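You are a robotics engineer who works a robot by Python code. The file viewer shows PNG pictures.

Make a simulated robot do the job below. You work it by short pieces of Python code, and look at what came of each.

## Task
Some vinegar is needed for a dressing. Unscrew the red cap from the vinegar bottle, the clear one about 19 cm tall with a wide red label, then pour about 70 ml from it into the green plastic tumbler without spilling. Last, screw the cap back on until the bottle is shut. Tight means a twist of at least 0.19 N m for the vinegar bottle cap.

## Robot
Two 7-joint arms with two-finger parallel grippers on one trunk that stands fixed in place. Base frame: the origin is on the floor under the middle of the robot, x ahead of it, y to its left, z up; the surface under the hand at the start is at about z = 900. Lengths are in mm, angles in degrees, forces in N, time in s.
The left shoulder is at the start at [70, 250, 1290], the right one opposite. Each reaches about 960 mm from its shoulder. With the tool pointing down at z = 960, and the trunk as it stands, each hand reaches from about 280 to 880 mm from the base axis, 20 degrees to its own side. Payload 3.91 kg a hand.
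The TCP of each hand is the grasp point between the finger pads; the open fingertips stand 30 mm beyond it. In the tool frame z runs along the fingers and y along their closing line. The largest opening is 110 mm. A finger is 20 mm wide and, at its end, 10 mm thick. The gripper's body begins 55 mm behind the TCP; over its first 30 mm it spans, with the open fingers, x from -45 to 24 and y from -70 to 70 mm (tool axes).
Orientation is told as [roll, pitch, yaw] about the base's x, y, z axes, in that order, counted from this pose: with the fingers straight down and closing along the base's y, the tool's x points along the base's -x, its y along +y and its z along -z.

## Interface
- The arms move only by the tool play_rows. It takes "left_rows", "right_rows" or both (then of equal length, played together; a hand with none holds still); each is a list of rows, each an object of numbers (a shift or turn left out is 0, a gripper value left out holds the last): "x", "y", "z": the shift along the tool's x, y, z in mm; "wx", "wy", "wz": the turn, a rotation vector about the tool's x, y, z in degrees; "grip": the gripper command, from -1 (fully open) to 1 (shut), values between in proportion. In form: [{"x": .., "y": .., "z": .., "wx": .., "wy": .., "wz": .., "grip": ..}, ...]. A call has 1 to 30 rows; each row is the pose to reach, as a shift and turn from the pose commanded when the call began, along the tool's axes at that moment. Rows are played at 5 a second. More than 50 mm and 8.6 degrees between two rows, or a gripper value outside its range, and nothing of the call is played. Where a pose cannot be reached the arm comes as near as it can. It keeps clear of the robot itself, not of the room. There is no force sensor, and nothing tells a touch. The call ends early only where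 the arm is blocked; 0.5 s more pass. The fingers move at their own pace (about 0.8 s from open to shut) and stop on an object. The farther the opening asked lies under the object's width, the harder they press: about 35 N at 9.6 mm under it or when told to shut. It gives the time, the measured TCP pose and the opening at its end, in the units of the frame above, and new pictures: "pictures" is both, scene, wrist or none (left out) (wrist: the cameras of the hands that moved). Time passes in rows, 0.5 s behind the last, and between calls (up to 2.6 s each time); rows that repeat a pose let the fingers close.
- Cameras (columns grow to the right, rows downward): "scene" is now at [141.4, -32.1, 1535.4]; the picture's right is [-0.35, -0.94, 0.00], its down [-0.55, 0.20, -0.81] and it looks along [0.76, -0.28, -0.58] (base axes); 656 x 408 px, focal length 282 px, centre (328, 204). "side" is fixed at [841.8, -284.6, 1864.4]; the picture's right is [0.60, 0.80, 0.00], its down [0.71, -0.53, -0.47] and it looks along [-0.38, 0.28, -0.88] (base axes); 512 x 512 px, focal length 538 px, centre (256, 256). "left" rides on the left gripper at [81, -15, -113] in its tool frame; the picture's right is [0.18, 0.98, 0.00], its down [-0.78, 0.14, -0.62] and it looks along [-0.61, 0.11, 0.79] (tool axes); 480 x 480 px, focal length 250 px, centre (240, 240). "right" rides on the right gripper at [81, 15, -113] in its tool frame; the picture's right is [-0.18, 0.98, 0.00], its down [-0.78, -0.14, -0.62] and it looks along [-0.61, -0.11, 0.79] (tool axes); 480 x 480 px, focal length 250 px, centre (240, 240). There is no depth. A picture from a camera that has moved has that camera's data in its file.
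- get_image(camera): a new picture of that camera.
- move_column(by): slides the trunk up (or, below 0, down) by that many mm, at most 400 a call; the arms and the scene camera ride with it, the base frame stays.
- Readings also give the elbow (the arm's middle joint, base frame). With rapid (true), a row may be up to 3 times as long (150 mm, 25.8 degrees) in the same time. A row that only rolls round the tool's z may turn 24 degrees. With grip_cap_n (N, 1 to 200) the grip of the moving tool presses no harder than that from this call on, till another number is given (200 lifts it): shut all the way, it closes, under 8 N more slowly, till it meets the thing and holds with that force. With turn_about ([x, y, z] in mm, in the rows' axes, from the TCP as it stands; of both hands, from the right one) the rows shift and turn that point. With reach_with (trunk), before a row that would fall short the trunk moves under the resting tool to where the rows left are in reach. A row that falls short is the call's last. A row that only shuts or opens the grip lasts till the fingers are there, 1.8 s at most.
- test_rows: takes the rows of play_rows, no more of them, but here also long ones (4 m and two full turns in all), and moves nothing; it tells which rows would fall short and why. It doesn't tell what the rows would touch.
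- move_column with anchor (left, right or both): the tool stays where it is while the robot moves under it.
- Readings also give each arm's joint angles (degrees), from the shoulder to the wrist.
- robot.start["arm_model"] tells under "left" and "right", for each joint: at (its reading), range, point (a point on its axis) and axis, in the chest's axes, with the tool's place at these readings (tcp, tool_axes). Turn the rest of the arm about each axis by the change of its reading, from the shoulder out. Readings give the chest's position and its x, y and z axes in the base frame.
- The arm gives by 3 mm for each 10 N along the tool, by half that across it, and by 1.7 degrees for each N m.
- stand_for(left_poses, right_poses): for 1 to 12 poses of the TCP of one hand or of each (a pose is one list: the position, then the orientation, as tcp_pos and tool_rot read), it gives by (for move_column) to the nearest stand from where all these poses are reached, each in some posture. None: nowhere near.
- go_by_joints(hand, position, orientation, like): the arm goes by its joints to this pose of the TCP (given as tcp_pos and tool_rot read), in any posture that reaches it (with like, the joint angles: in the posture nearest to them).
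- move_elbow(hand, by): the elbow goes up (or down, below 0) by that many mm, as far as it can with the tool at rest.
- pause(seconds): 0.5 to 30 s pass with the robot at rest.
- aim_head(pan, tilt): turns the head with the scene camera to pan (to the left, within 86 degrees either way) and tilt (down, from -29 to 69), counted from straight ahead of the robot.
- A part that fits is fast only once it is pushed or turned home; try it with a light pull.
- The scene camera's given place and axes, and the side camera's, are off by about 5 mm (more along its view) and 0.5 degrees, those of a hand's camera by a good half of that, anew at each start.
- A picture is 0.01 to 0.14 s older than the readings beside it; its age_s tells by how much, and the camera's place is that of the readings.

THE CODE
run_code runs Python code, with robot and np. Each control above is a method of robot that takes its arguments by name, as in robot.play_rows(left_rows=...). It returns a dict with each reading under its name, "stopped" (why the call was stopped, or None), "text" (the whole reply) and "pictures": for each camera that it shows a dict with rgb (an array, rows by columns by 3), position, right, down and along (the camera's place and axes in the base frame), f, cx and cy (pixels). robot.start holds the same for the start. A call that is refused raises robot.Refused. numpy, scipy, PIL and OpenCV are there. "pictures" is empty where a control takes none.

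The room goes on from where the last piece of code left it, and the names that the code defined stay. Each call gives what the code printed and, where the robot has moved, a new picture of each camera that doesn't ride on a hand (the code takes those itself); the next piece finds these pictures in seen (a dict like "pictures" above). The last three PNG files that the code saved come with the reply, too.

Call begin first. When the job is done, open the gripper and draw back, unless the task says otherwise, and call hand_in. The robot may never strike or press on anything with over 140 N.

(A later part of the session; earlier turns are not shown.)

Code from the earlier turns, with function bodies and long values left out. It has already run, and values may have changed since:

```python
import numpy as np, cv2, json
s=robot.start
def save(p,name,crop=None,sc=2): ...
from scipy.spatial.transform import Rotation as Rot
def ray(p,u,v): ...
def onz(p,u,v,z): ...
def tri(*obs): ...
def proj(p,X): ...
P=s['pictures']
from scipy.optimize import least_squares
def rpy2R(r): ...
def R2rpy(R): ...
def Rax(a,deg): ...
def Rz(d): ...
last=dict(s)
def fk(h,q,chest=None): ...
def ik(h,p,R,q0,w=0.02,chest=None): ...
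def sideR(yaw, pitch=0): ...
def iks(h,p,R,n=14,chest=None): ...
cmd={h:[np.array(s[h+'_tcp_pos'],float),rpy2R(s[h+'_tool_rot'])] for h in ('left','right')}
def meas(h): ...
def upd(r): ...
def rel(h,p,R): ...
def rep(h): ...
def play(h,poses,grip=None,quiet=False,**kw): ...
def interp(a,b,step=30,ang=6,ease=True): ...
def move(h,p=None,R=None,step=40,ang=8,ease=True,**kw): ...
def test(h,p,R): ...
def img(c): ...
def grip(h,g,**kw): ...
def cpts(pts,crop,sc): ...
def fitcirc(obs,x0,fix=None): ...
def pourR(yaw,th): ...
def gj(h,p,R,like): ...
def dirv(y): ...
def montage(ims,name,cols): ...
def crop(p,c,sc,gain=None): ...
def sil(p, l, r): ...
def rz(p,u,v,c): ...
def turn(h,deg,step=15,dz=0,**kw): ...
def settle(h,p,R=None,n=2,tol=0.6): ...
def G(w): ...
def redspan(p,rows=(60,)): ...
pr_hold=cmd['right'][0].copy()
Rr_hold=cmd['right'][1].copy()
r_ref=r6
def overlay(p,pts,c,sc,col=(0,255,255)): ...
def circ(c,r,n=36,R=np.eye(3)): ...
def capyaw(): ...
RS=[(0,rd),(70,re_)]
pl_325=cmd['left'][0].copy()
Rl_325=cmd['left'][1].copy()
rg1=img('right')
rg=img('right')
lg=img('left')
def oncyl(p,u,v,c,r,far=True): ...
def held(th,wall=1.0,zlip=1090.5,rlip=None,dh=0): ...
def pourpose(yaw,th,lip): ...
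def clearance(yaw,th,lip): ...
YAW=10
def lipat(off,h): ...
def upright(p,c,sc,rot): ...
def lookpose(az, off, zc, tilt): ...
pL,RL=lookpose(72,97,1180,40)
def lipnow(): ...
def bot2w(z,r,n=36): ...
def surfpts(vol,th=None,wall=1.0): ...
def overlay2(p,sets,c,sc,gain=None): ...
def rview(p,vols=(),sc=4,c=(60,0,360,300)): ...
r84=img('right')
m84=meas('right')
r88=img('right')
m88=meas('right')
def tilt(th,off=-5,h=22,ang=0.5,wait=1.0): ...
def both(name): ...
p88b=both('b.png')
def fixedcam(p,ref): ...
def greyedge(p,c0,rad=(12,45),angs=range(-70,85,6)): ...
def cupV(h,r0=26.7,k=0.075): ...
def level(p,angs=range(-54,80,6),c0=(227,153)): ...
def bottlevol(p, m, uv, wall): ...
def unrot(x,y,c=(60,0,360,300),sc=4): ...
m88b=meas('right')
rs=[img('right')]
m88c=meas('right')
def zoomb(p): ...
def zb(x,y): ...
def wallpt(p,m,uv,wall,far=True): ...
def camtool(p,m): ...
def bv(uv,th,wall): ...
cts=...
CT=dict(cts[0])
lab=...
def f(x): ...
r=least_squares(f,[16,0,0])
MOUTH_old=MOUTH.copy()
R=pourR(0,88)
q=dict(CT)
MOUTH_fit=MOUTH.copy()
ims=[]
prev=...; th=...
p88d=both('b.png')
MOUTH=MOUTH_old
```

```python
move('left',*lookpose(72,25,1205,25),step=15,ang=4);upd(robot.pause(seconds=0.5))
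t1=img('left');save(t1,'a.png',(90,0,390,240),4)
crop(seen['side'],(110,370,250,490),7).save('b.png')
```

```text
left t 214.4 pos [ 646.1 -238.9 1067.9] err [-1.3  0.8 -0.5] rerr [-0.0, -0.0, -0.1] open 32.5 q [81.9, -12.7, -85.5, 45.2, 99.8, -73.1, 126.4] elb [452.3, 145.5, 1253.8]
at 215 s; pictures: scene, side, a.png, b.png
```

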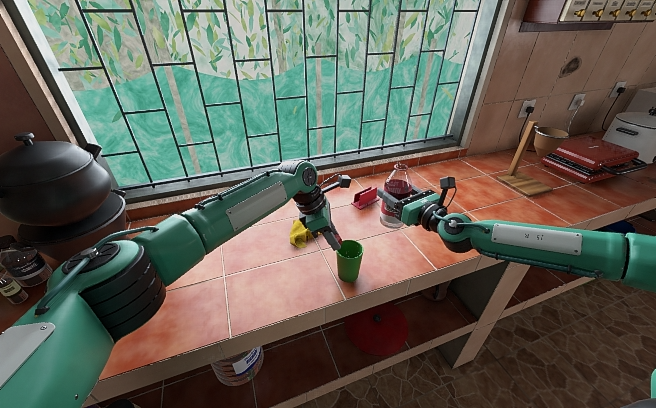

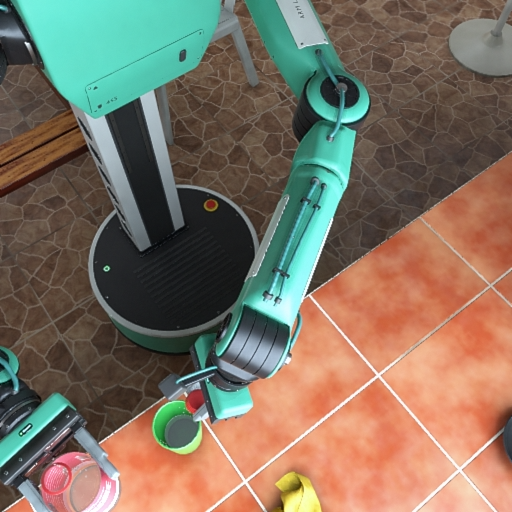

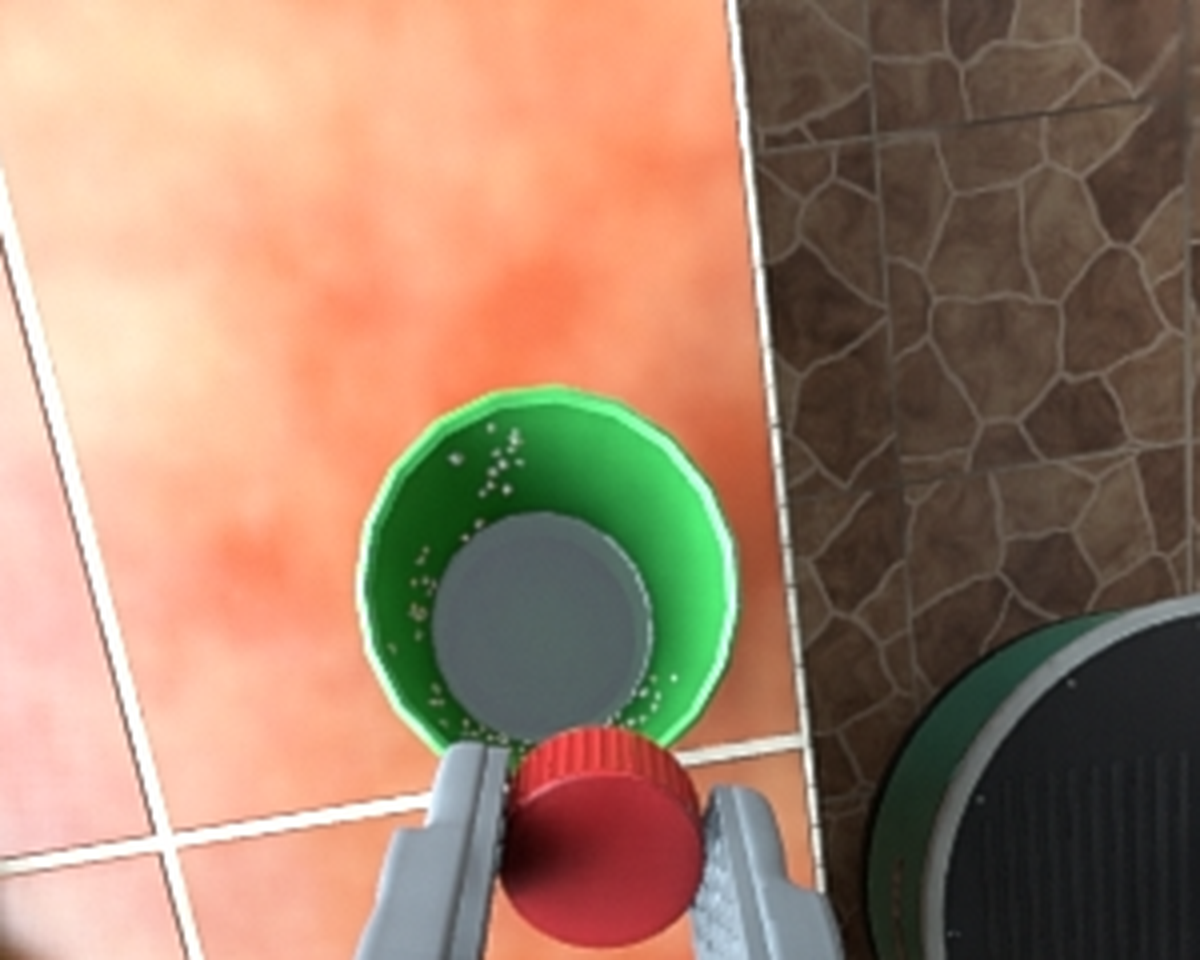

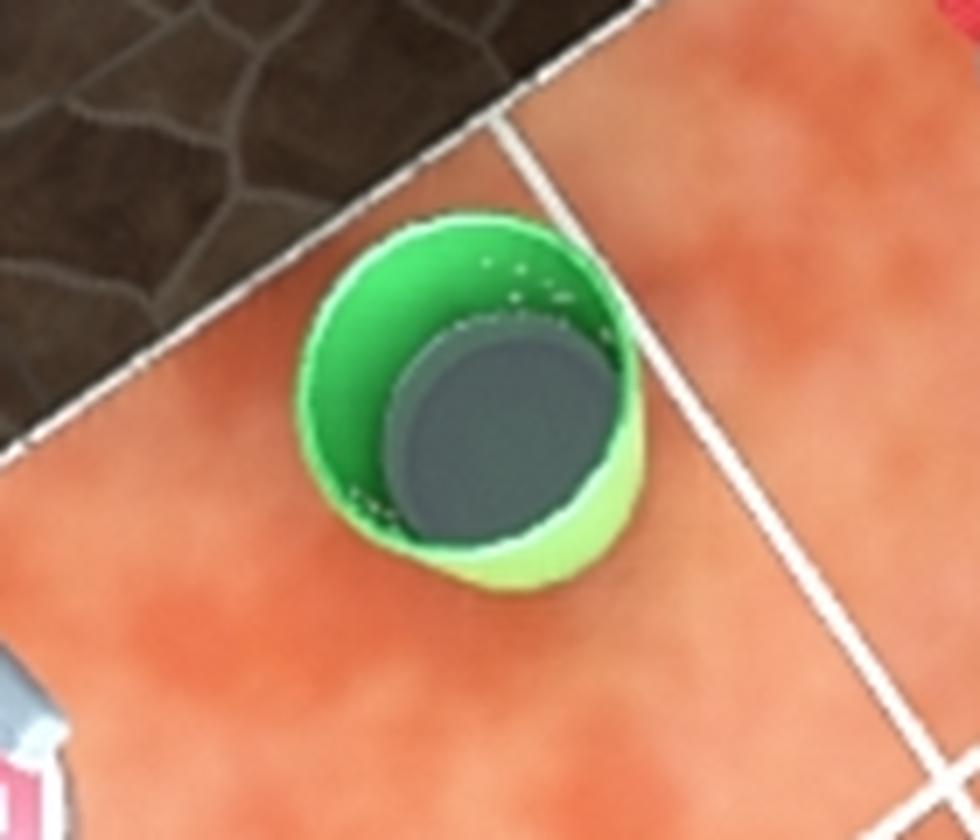

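```python
disc=cpts([(542,513),(432,625),(653,625),(462,545),(622,545),(463,705),(625,703)],(90,0),4)
rim=cpts([(552,384),(356,580),(742,580),(415,440),(685,440),(410,722),(695,725)],(90,0),4)
a_=fitcirc([(t1,rim)],[646,-292,1004,37.6],{3:37.6});print(a_, fitcirc([(t1,disc)],[646,-292,930,29],{2:a_[0][2]-102.5+29.5}))
move('left',cmd['left'][0]+[0,100,80],step=25,quiet=True)
move('left',[660,230,1220],rpy2R([0,0,60]),step=35)
move('right',[700,-150,1147.],sideR(20),step=25)
move('right',pr_hold+[0,0,145],Rr_hold,step=25)
move('right',pr_hold+[0,0,12],Rr_hold,step=20)
r7=img('right');montage([crop(x,(120,0,300,280),3) for x in (rg,r7)],'a.png',2)
```

```text
(array([ 642.7, -289.3,  998.3,   37.6]), 0.25) (array([ 643. , -289.4,  925.3,   29.3]), 0.31)
left t 220.9 pos [ 658.8  230.4 1220.8] err [-1.2  0.4  0.8] rerr [-0.06, -0.31, 0.2] open 32.5 q [99.3, 38.9, -88.3, 85.4, 96.4, -97.8, 107.1] elb [392.2, 483.9, 1358.8]
right t 225.3 pos [ 699.4 -151.2 1146.8] err [-0.6 -1.2 -0.2] rerr [-0.01, 0.1, -0.2] open 68.5 q [71.2, 47.9, -90.5, 110.0, -26.6, -44.5, -76.8] elb [340.1, -532.7, 1212.6]
right t 228.4 pos [ 764.4   51.4 1145.5] err [ 0.5  0.9 -1.6] rerr [-0.2, 0.23, -0.0] open 68.5 q [74.3, 21.1, -91.1, 87.5, -23.8, -38.0, -78.3] elb [434.2, -378.7, 1201.9]
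right t 231.3 pos [ 764.1   49.5 1015. ] err [ 0.2 -1.   0.9] rerr [-0.21, 0.22, 0.1] open 68.5 q [60.0, 17.4, -88.0, 76.0, -47.4, -33.6, -65.5] elb [404.6, -352.4, 1112.4]
at 231 s; pictures: scene, side, a.png
```

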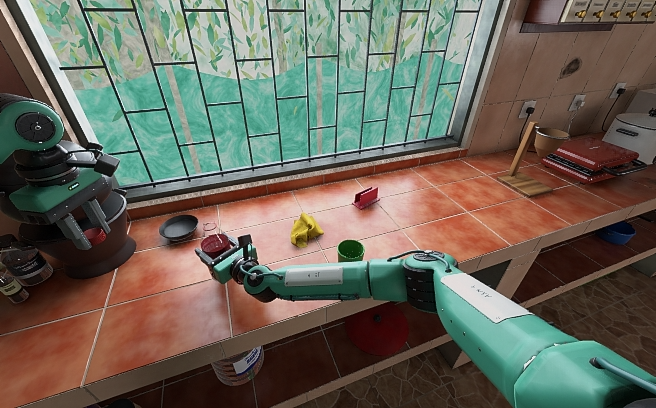

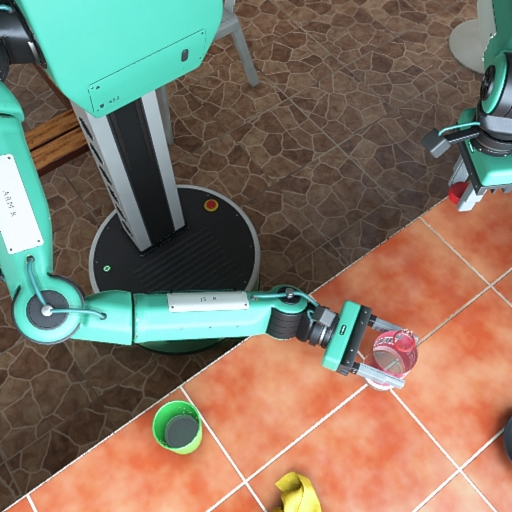

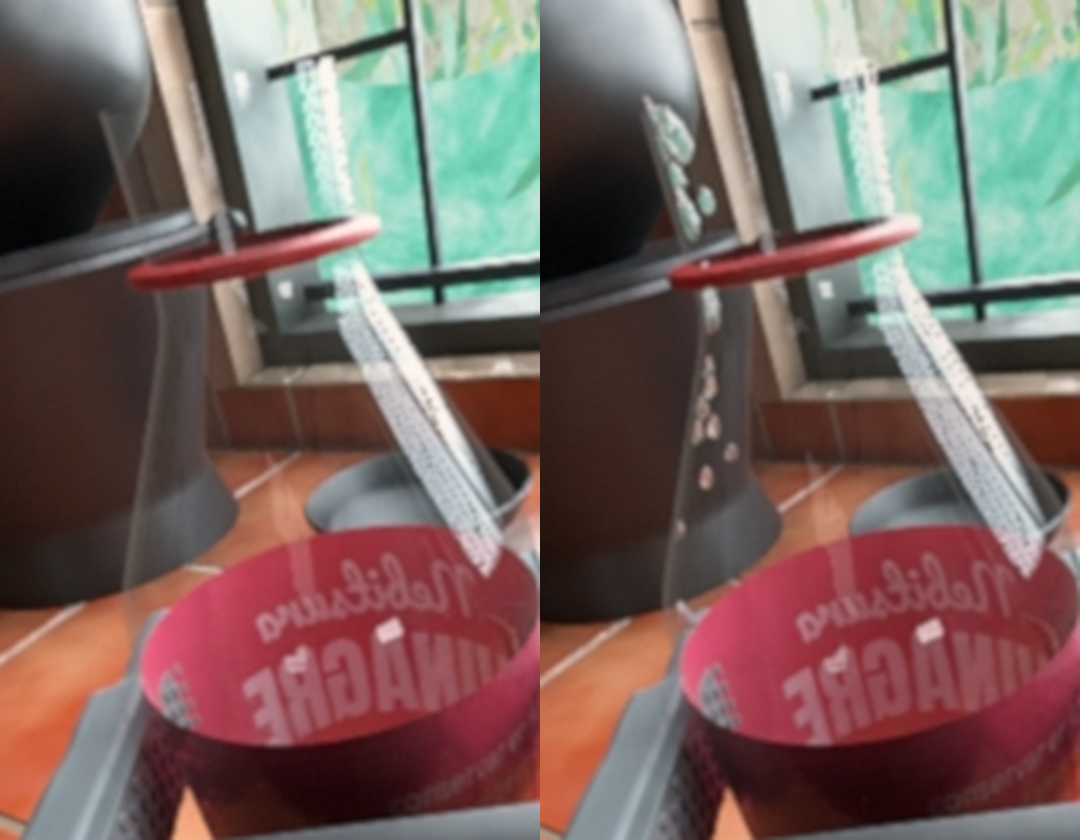

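```python
move('right',pr_hold,Rr_hold,step=4)
move('left',pl_325+[-20,40,90],rpy2R([0,0,90]),step=35)
move('left',pl_325+[0,0,70],Rl_325,step=20)
move('left',pl_325+[0,0,40],Rl_325,step=10);upd(robot.pause(seconds=0.5));rep('left');rep('right')
lh=img('left');rh=img('right')
montage([crop(x,(190,120,290,250),7) for x in (lg,lh)],'a.png',2)
montage([crop(x,(120,0,300,120),4) for x in (rg,rh)],'b.png',2)
```

```text
right t 232.5 pos [ 763.8   50.7 1001.3] err [-0.1  0.2 -0.8] rerr [-0.19, 0.24, 0.1] open 68.5 q [59.1, 16.7, -88.3, 74.2, -50.1, -33.4, -63.0] elb [406.4, -343.9, 1108.6]
left t 235.3 pos [ 744.    91.5 1204.2] err [-2.  0.  1.] rerr [-0.2, -0.2, 0.1] open 32.5 q [97.4, 14.9, -89.2, 58.4, 94.5, -95.5, 133.9] elb [458.6, 333.6, 1360.8]
left t 236.9 pos [ 765.2   51.1 1183.7] err [-0.8 -0.4  0.5] rerr [0.22, 0.03, 0.1] open 32.5 q [96.4, 7.0, -91.3, 48.0, 94.9, -93.7, 166.0] elb [469.8, 279.5, 1347.1]
left t 238.2 pos [ 765.7   51.2 1154.8] err [-0.3 -0.3  1.6] rerr [0.16, 0.11, -0.2] open 32.5 q [94.1, 7.3, -91.5, 48.6, 93.5, -91.8, 166.2] elb [468.8, 280.5, 1334.2]
left t 238.7 pos [ 765.7   51.4 1154.9] err [-0.3 -0.1  1.7] rerr [0.16, 0.11, -0.2] open 32.5 q [94.1, 7.3, -91.5, 48.6, 93.5, -91.8, 166.2] elb [468.8, 280.5, 1334.2]
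right t 238.7 pos [ 763.6   50.5 1003. ] err [-0.3  0.   0.9] rerr [-0.11, 0.17, 0.1] open 68.5 q [59.2, 16.8, -88.5, 74.2, -50.2, -33.6, -62.9] elb [404.2, -346.6, 1109.2]
at 239 s; pictures: scene, side, a.png, b.png
```

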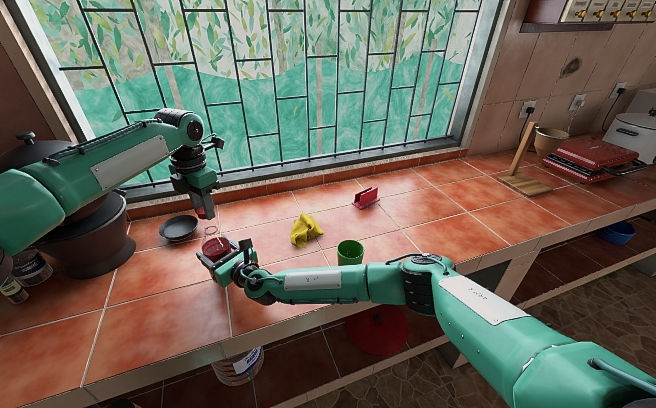

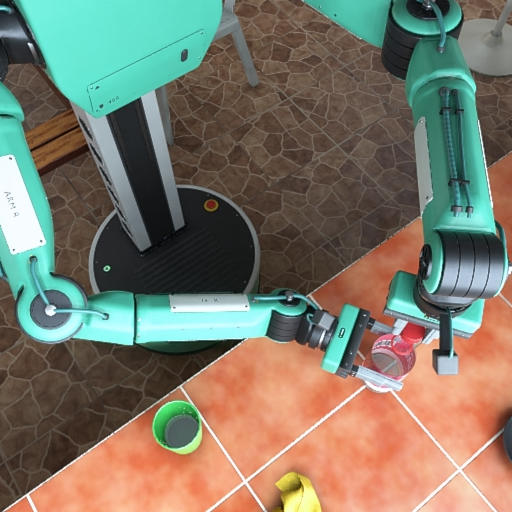

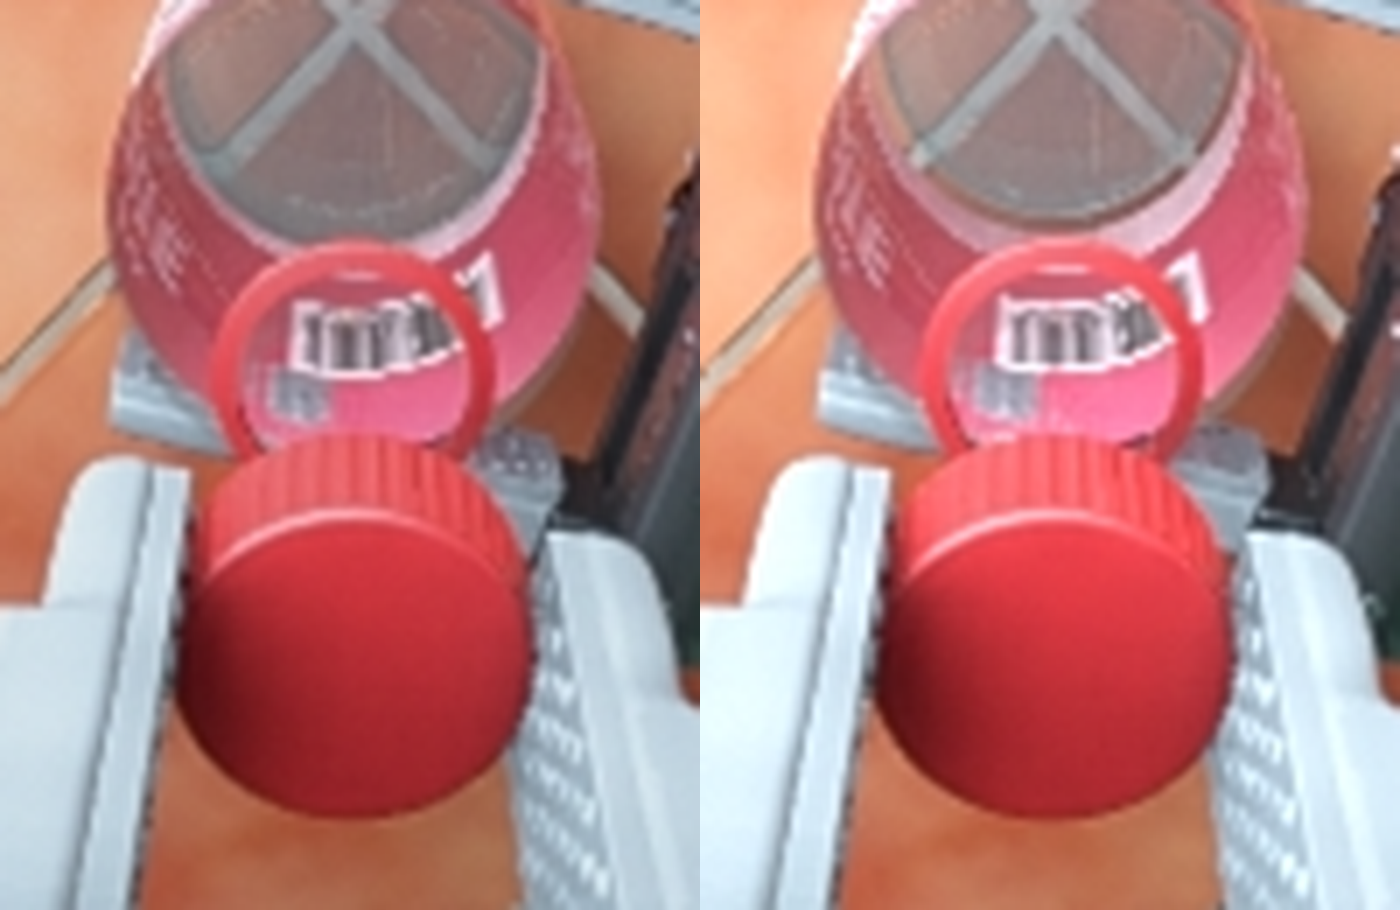

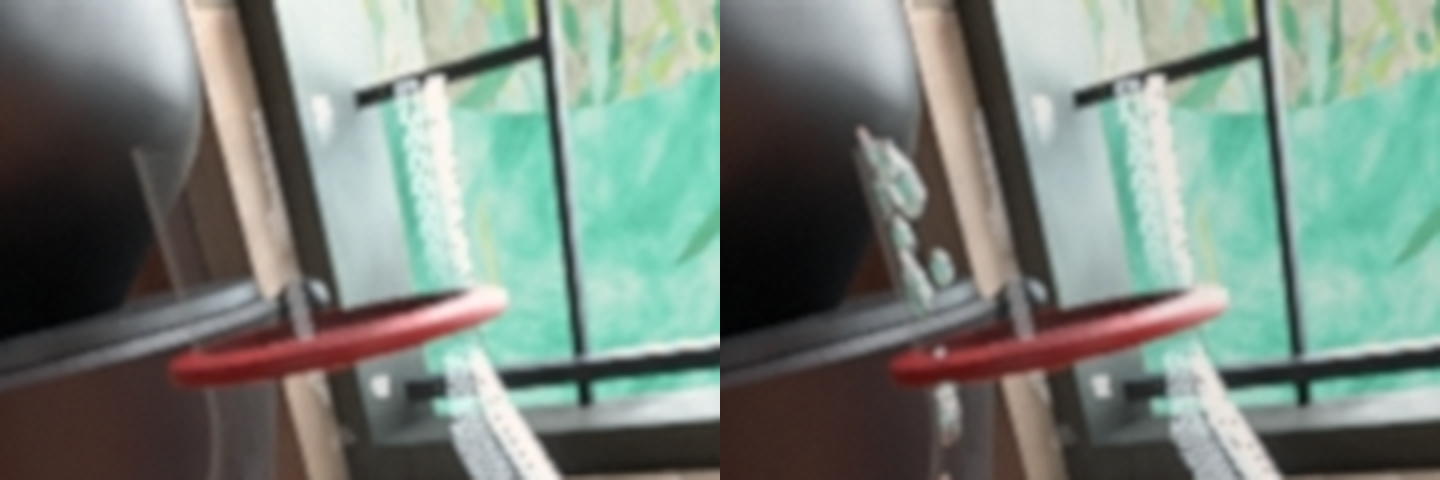

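```python
corr=Rl_325@np.array([0,0.8,0])
move('left',pl_325+corr+[0,0,12],Rl_325,step=6);upd(robot.pause(seconds=0.5));rep('left')
ri=img('right')
montage([crop(x,(120,0,300,120),4) for x in (rg1,ri)],'a.png',2)
```

```text
left t 240.9 pos [ 764.1   49.9 1126.8] err [-1.2 -1.1  1.6] rerr [0.16, 0.11, -0.2] open 32.5 q [91.8, 7.5, -91.7, 49.3, 92.1, -90.0, 166.6] elb [465.2, 284.6, 1321.6]
left t 241.4 pos [ 764.6   49.7 1126.7] err [-0.7 -1.3  1.5] rerr [0.16, 0.11, -0.2] open 32.5 q [91.8, 7.4, -91.6, 49.0, 92.1, -90.0, 166.4] elb [470.2, 280.4, 1317.7]
at 241 s; pictures: scene, side, a.png
```

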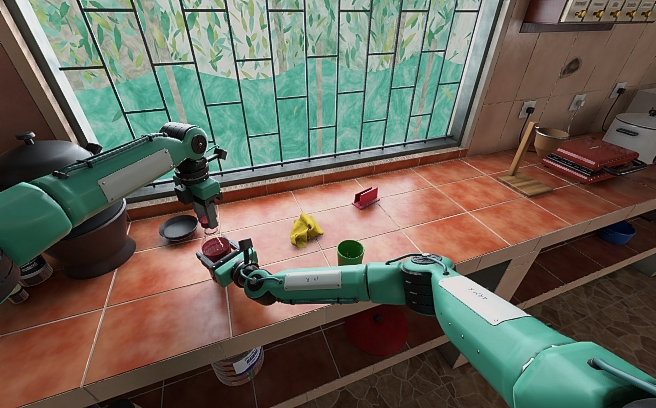

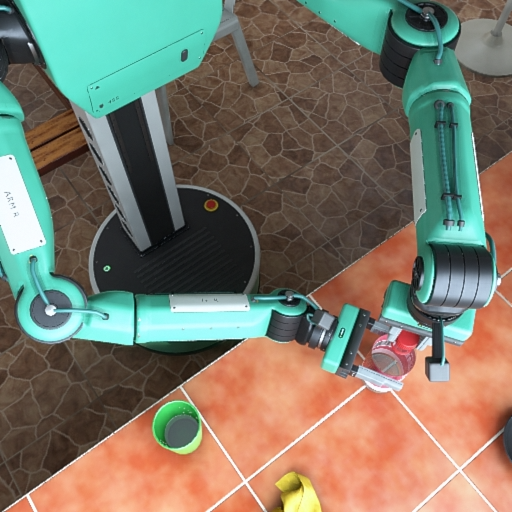

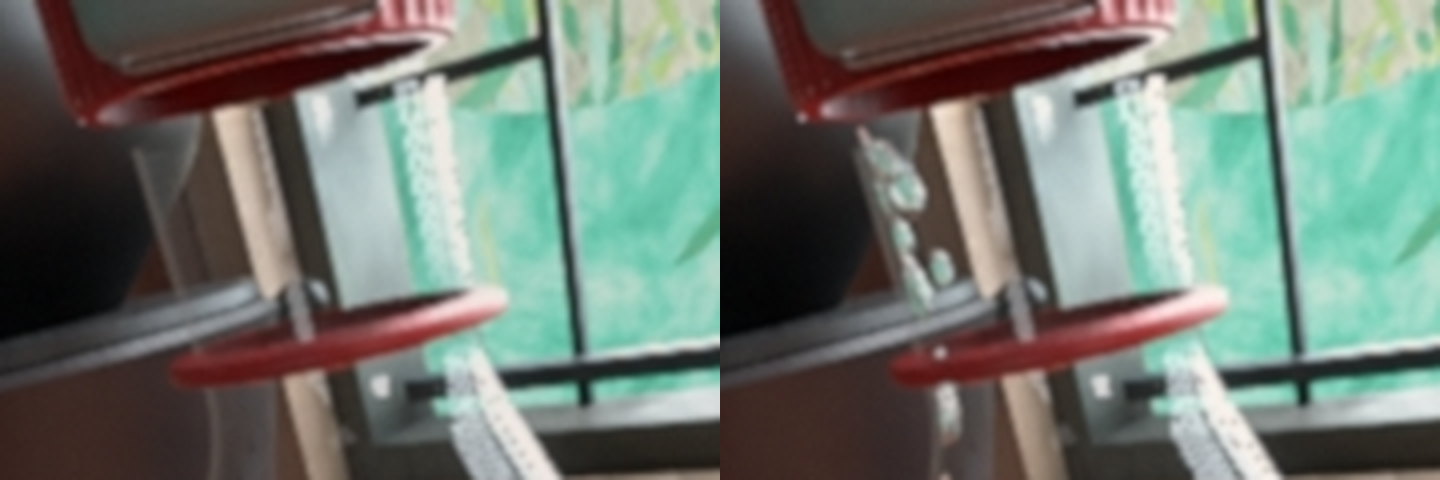

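```python
move('left',pl_325+corr+[0,0,-1.2],Rl_325,step=3);upd(robot.pause(seconds=0.5));rep('left')
S2=[(325,img('right'))];tot=325
for d in (60,65,65,65):
    turn('left',-d,step=9,dz=-d*3.6/360);tot-=d
    S2.append((tot,img('right')))
rep('right')
ref=dict(RS)
montage([crop(ref[t],(120,20,270,110),2) for t,_ in S2]+[crop(x,(120,20,270,110),2) for _,x in S2],'a.png',5)
montage([crop(x,(120,0,300,120),4) for x in (ref[70],S2[-1][1])],'b.png',2)
```

```text
left t 242.8 pos [ 765.3   50.5 1122.8] err [-0.  -0.5 10.8] rerr [-0.39, -0.15, -0.1] open 32.5 q [91.3, 7.6, -91.3, 49.0, 91.8, -89.3, 166.3] elb [470.1, 279.2, 1314.0]
left t 243.3 pos [ 765.3   50.4 1122.6] err [-0.  -0.6 10.6] rerr [-0.52, -0.12, -0.1] open 32.5 q [91.2, 7.5, -91.3, 48.9, 91.8, -89.4, 166.2] elb [470.8, 281.6, 1316.1]
left t 245.1 pos [ 764.1   50.4 1112.9] err [-1.2 -0.6  1.5] rerr [-0.23, 0.22, 0.1] open 32.5 q [89.5, 7.4, -89.6, 48.9, 89.5, -89.7, 106.5] elb [467.4, 283.3, 1309.1]
left t 247.1 pos [ 765.1   50.  1111.8] err [-0.2 -1.   1.1] rerr [-0.3, 0.2, -0.2] open 32.5 q [88.3, 7.4, -86.8, 48.8, 87.0, -90.9, 41.2] elb [466.9, 281.8, 1300.7]
left t 249.0 pos [ 763.6   50.7 1113.3] err [-1.7 -0.3  3.2] rerr [-0.22, 0.01, 0.2] open 32.5 q [87.3, 7.5, -84.8, 49.1, 84.9, -91.7, -23.4] elb [469.6, 281.0, 1296.7]
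left t 250.9 pos [ 763.9   52.4 1112. ] err [-1.4  1.4  2.6] rerr [-0.27, -0.17, 0.2] open 32.5 q [86.6, 7.6, -83.2, 49.5, 83.3, -92.2, -88.2] elb [468.2, 281.2, 1289.0]
right t 250.9 pos [ 763.2   51.1 1003.1] err [-0.7  0.6  1. ] rerr [-0.19, -0.04, -0.3] open 68.5 q [58.7, 16.4, -88.4, 73.6, -51.1, -33.8, -62.4] elb [404.3, -343.5, 1112.6]
at 251 s; pictures: scene, side, a.png, b.png
```

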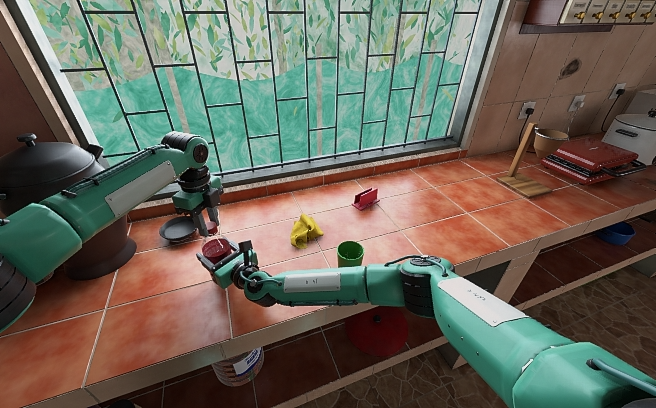

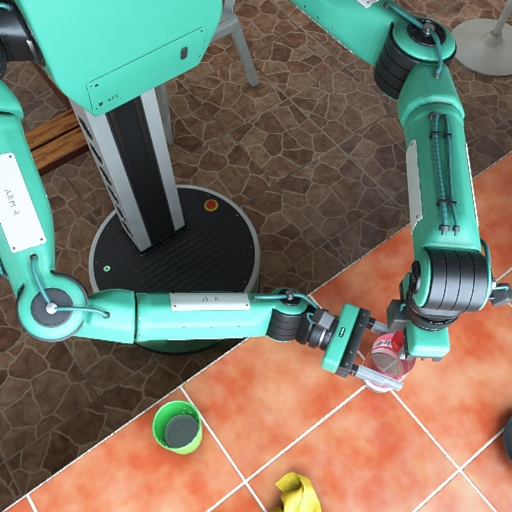

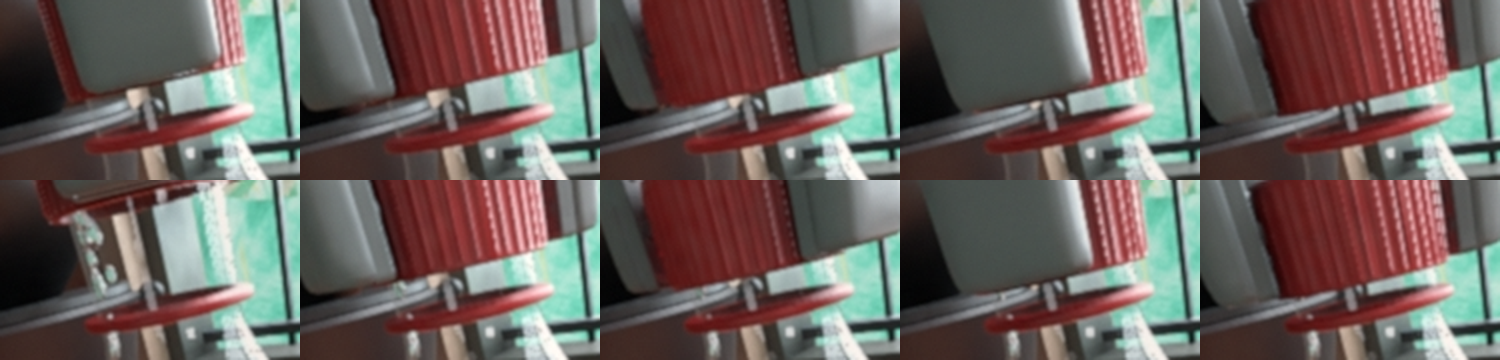

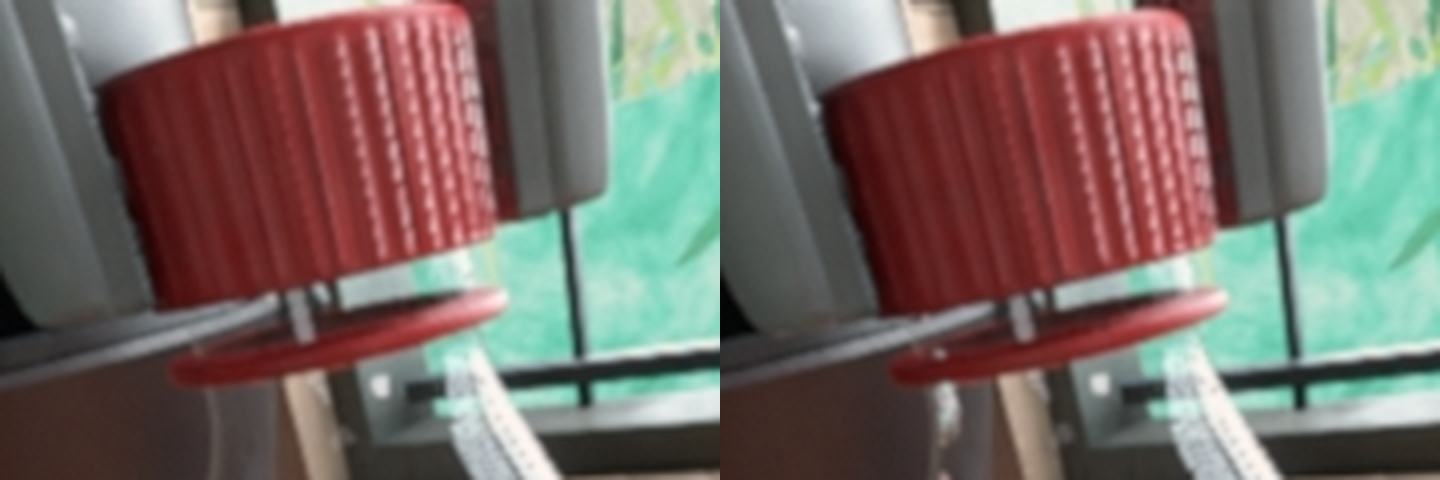

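```python
def lag(h='left'):
    p,R=meas(h);return np.degrees(Rot.from_matrix(R@cmd[h][1].T).as_rotvec())[2],(p-cmd[h][0])[2]
S3=[]
while tot>-8:
    d=6 if tot>30 else 4
    turn('left',-d,step=3,dz=-d*2.0/360,quiet=True);tot-=d
    lg_,dz_=lag();print(tot,'lag',round(lg_,2),'dz',round(dz_,1),'right',round(lag('right')[0],2),last['left_joint angles'][6])
    if lg_>0.55: break
S3.append((tot,img('right')))
montage([crop(x,(120,0,300,120),4) for x in (r_ref,S3[-1][1])],'a.png',2)
```

```text
64 lag 0.4 dz 2.5 right -0.2 -94.1
58 lag 0.7 dz 2.5 right -0.6 -99.7
at 252 s; pictures: scene, side, a.png
```

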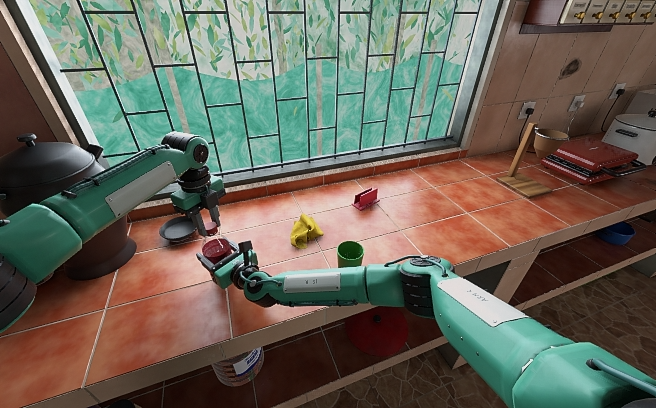

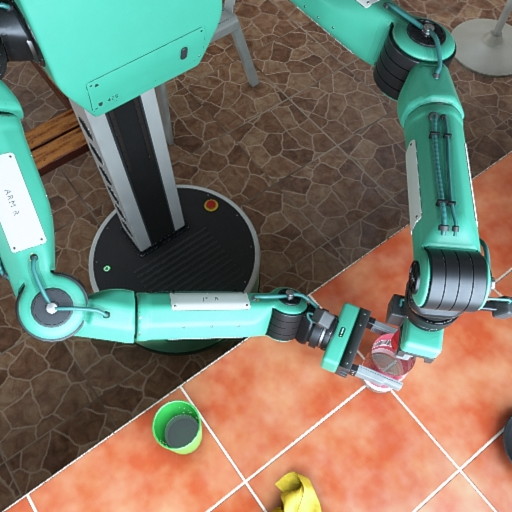

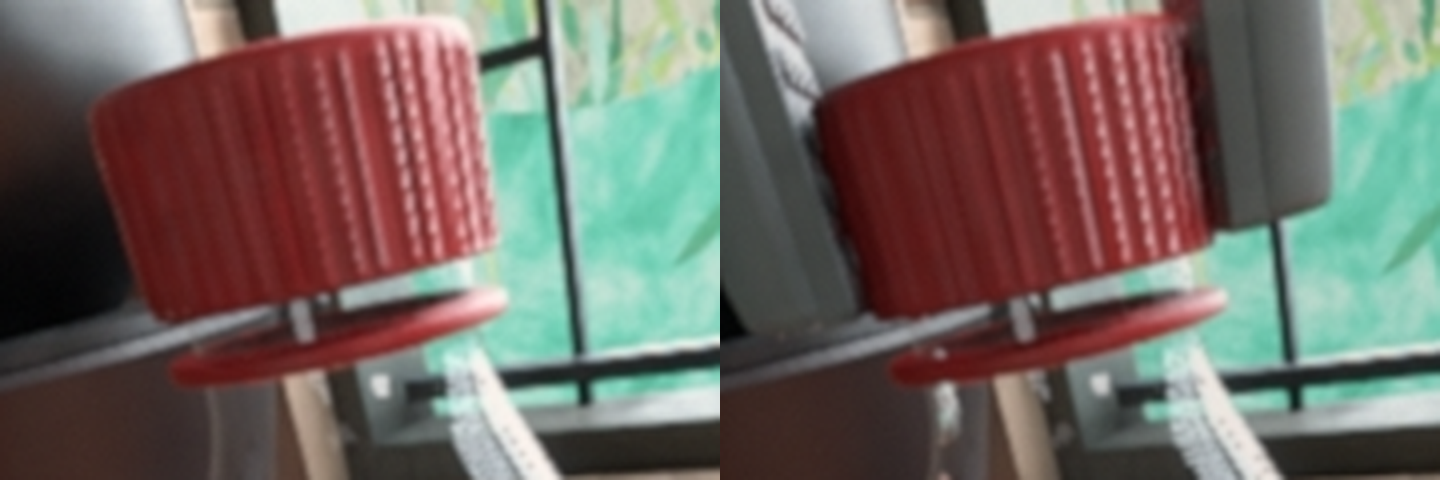

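```python
upd(robot.pause(seconds=1));print(lag(),lag('right'))
turn('left',-2,step=1,quiet=True);upd(robot.pause(seconds=1));print(lag(),lag('right'))
ra=img('right')
turn('left',0.8,step=1,quiet=True);print(lag(),lag('right'))
pc=cmd['left'][0].copy()
move('left',pc+[0,0,4.0],step=1.5,quiet=True);upd(robot.pause(seconds=0.5));rep('left');rep('right')
rb2=img('right')
move('left',pc+[0,0,1.0],step=1.5,quiet=True)
montage([crop(x,(120,0,300,120),4) for x in (ra,rb2)],'a.png',2)
```

```text
(np.float64(0.5996483448923151), np.float64(2.525000000000091)) (np.float64(-0.49999949230290813), np.float64(0.9599999999999227))
(np.float64(0.6998245786033911), np.float64(2.4249999999999545)) (np.float64(-0.4999998730757492), np.float64(0.9599999999999227))
(np.float64(0.09999977153680722), np.float64(2.4249999999999545)) (np.float64(-0.2999999238455636), np.float64(0.9599999999999227))
left t 256.9 pos [ 765.3   52.4 1114.4] err [-0.   1.4  1. ] rerr [-0.24, -0.18, 0.2] open 32.5 q [86.6, 7.5, -82.8, 49.5, 82.9, -92.4, -101.4] elb [470.0, 283.7, 1290.6]
right t 256.9 pos [ 763.9   49.3 1003.6] err [-0.  -1.2  1.5] rerr [-0.09, -0.05, -0.3] open 68.5 q [58.9, 16.5, -88.4, 73.8, -50.9, -33.9, -62.6] elb [403.0, -346.2, 1109.9]
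at 258 s; pictures: scene, side, a.png
```

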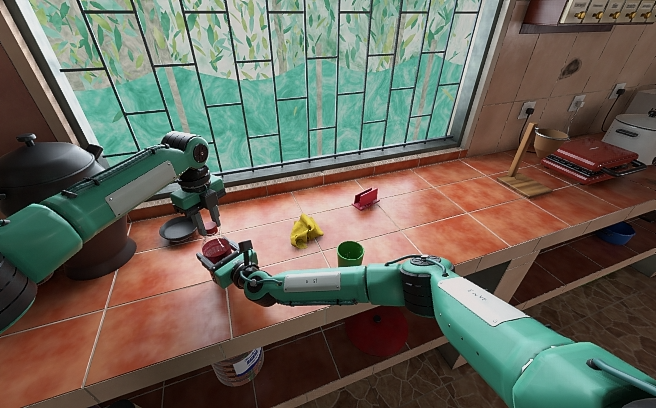

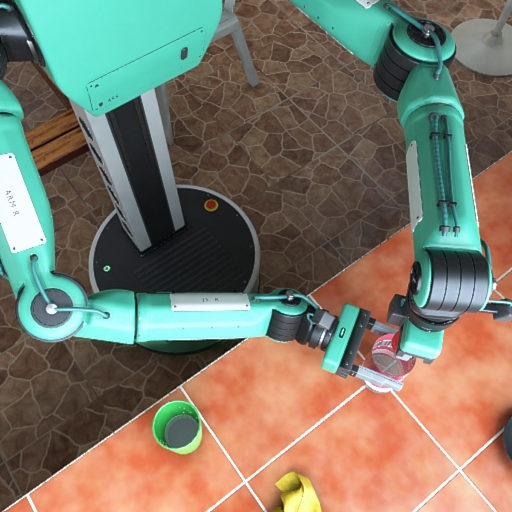

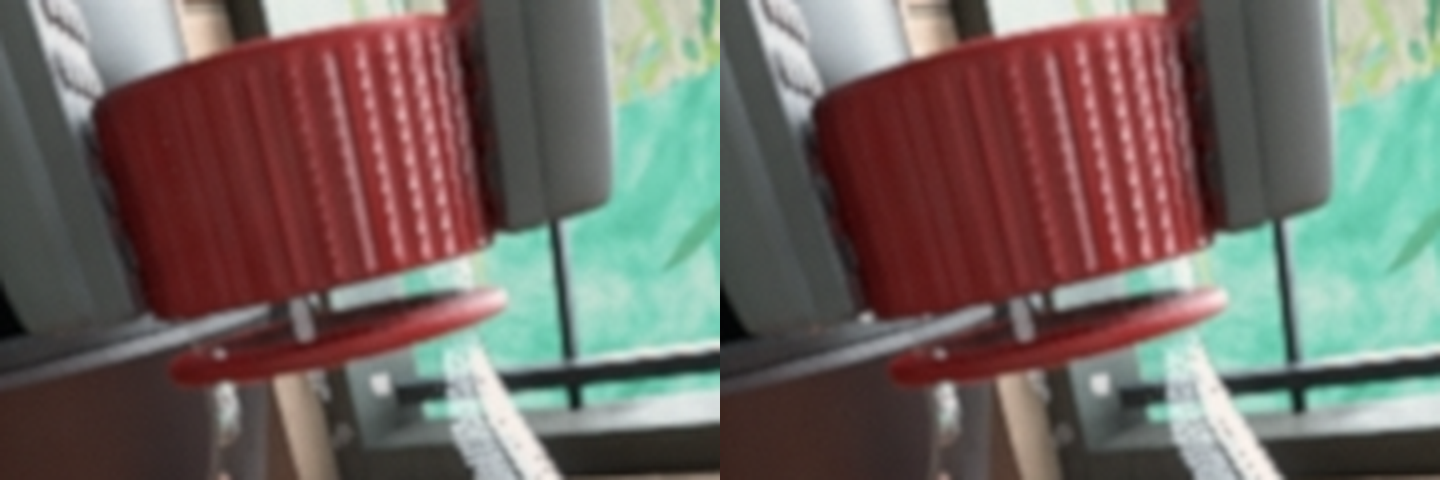

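```python
turn('left',-1.5,step=0.75,quiet=True);upd(robot.pause(seconds=1));print(lag(),lag('right'))
p,R=cmd['left']
play('left',[(p,R,G(w)) for w in (22,28,34,42,55,70,70)])
move('left',p+[0,0,60],step=15)
rz_=img('right');lz=img('left')
montage([crop(x,(120,0,300,120),4) for x in (r_ref,rz_)],'a.png',2);save(lz,'b.png',(150,60,330,240),5)
```

```text
(np.float64(0.5999975630497616), np.float64(1.025000000000091)) (np.float64(-0.49999885768125063), np.float64(-0.3400000000001455))
left t 261.6 pos [ 764.4   52.8 1111. ] err [-0.9  1.8  0.6] rerr [-0.2, 0.11, -0.1] open 69.7 q [86.4, 7.5, -82.7, 49.3, 82.9, -92.5, -103.4] elb [471.6, 283.6, 1288.1]
left t 263.1 pos [ 765.7   52.8 1170.8] err [0.4 1.8 0.4] rerr [-0.2, 0.11, -0.1] open 69.7 q [90.4, 7.2, -80.3, 48.7, 83.9, -97.3, -103.6] elb [467.8, 280.9, 1316.7]
at 263 s; pictures: scene, side, a.png, b.png
```

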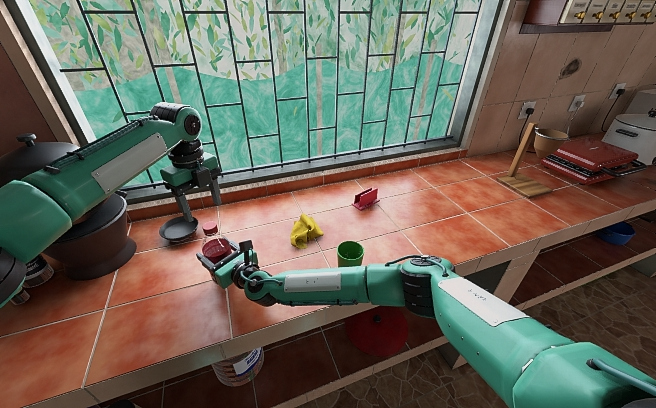

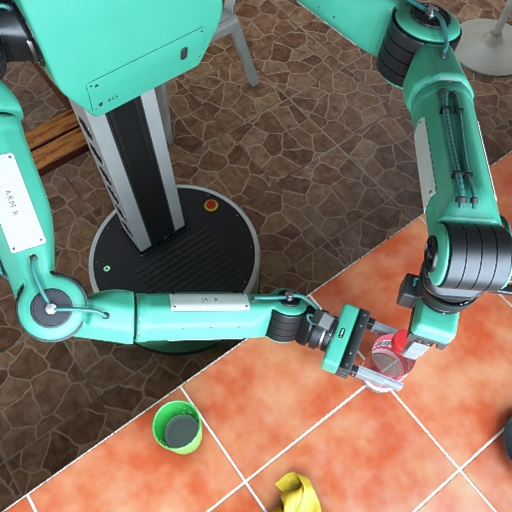

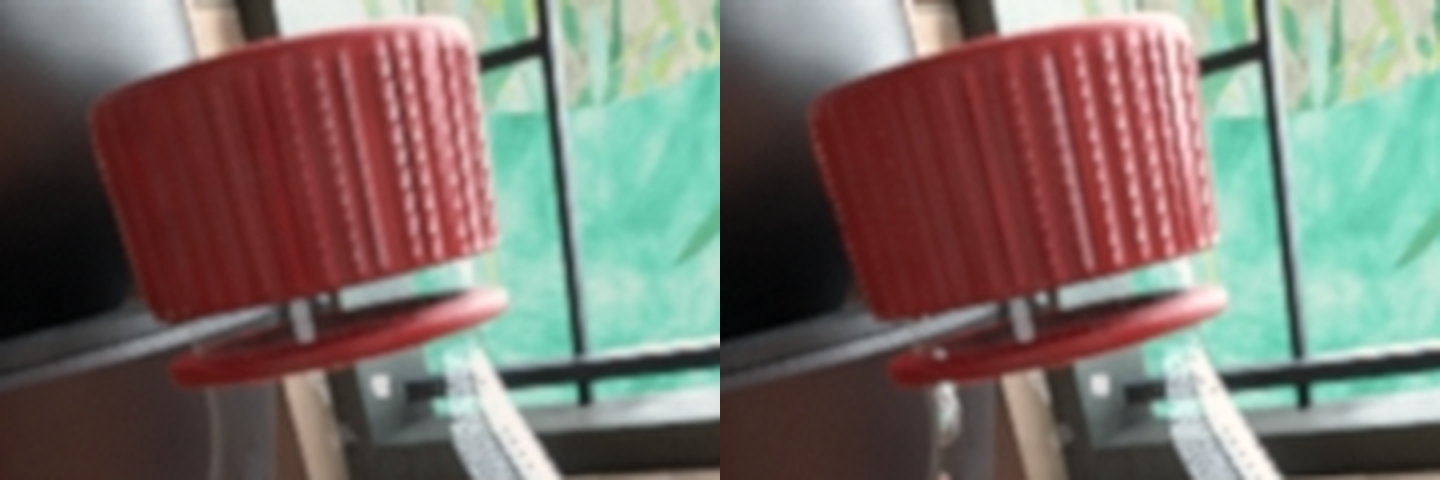

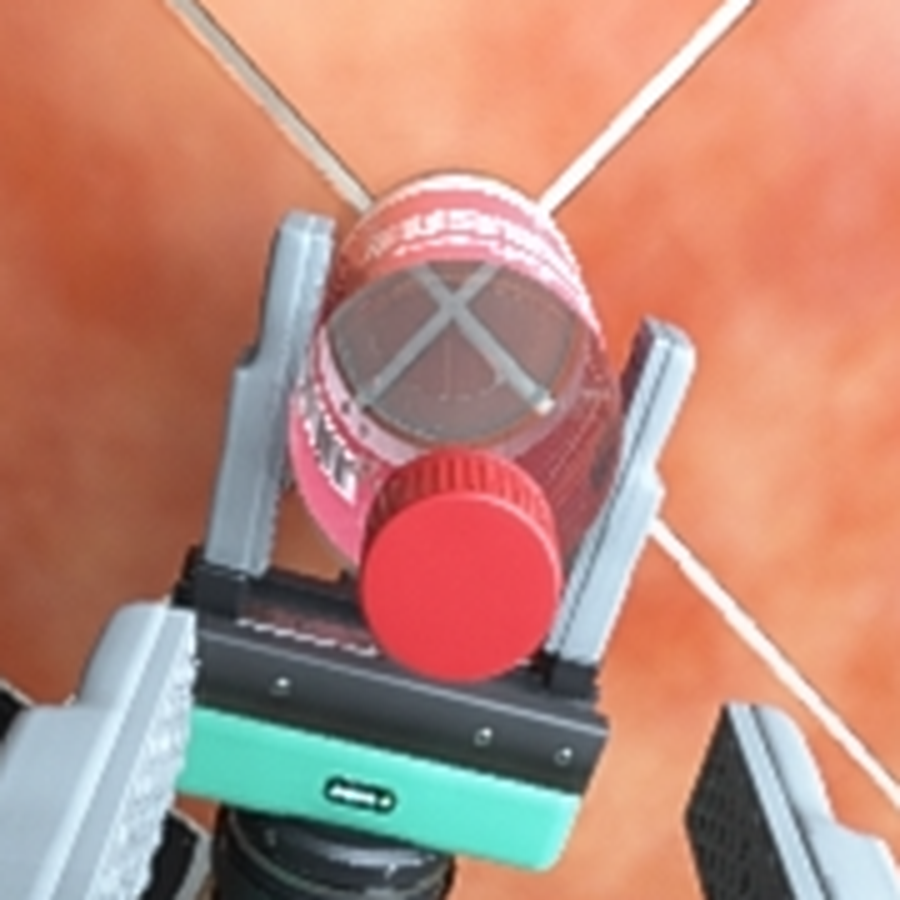

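```python
p,R=cmd['right']
play('right',[(p,R,G(w)) for w in (58,62,66,70,75,85,100,110,110)])
move('right',p-dirv(30)*130+[0,0,15],step=20)
rfin=img('right')
move('right',p-dirv(30)*190+[0,0,130],step=30)
move('left',[600,200,1280],step=35,grip=-1.0)
upd(robot.pause(seconds=1))
sdn=img('side');scn=img('scene')
montage([crop(x,(120,290,450,510),2.2) for x in (P['side'],sdn)],'a.png',2)
montage([crop(x,(140,170,400,310),2.8) for x in (P['scene'],scn)],'b.png',2)
save(rfin,'c.png',(80,0,400,320),3)
```

```text
right t 266.5 pos [ 763.6   50.4 1001.7] err [-0.3 -0.1 -0.4] rerr [-0.05, -0.08, 0.1] open 109.6 q [58.6, 16.4, -88.2, 73.4, -51.9, -33.4, -61.8] elb [402.8, -344.2, 1108.6]
right t 269.0 pos [ 651.   -15.1 1016.6] err [-0.3 -0.6 -0.5] rerr [-0.06, -0.08, 0.0] open 109.6 q [55.3, 32.1, -90.8, 100.4, -47.1, -43.9, -71.2] elb [358.1, -444.6, 1111.8]
right t 271.5 pos [ 599.5  -44.4 1133. ] err [0.1 0.1 0.9] rerr [-0.03, -0.1, 0.2] open 109.6 q [64.1, 41.2, -90.6, 120.8, -30.3, -51.0, -83.6] elb [352.1, -497.3, 1172.9]
left t 274.5 pos [ 598.7  200.7 1281.1] err [-1.3  0.7  1.1] rerr [-0.06, 0.08, -0.1] open 109.5 q [100.8, 39.8, -81.5, 95.2, 99.9, -104.3, -87.5] elb [384.7, 491.4, 1377.6]
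at 276 s; pictures: scene, side, a.png, b.png, c.png
```

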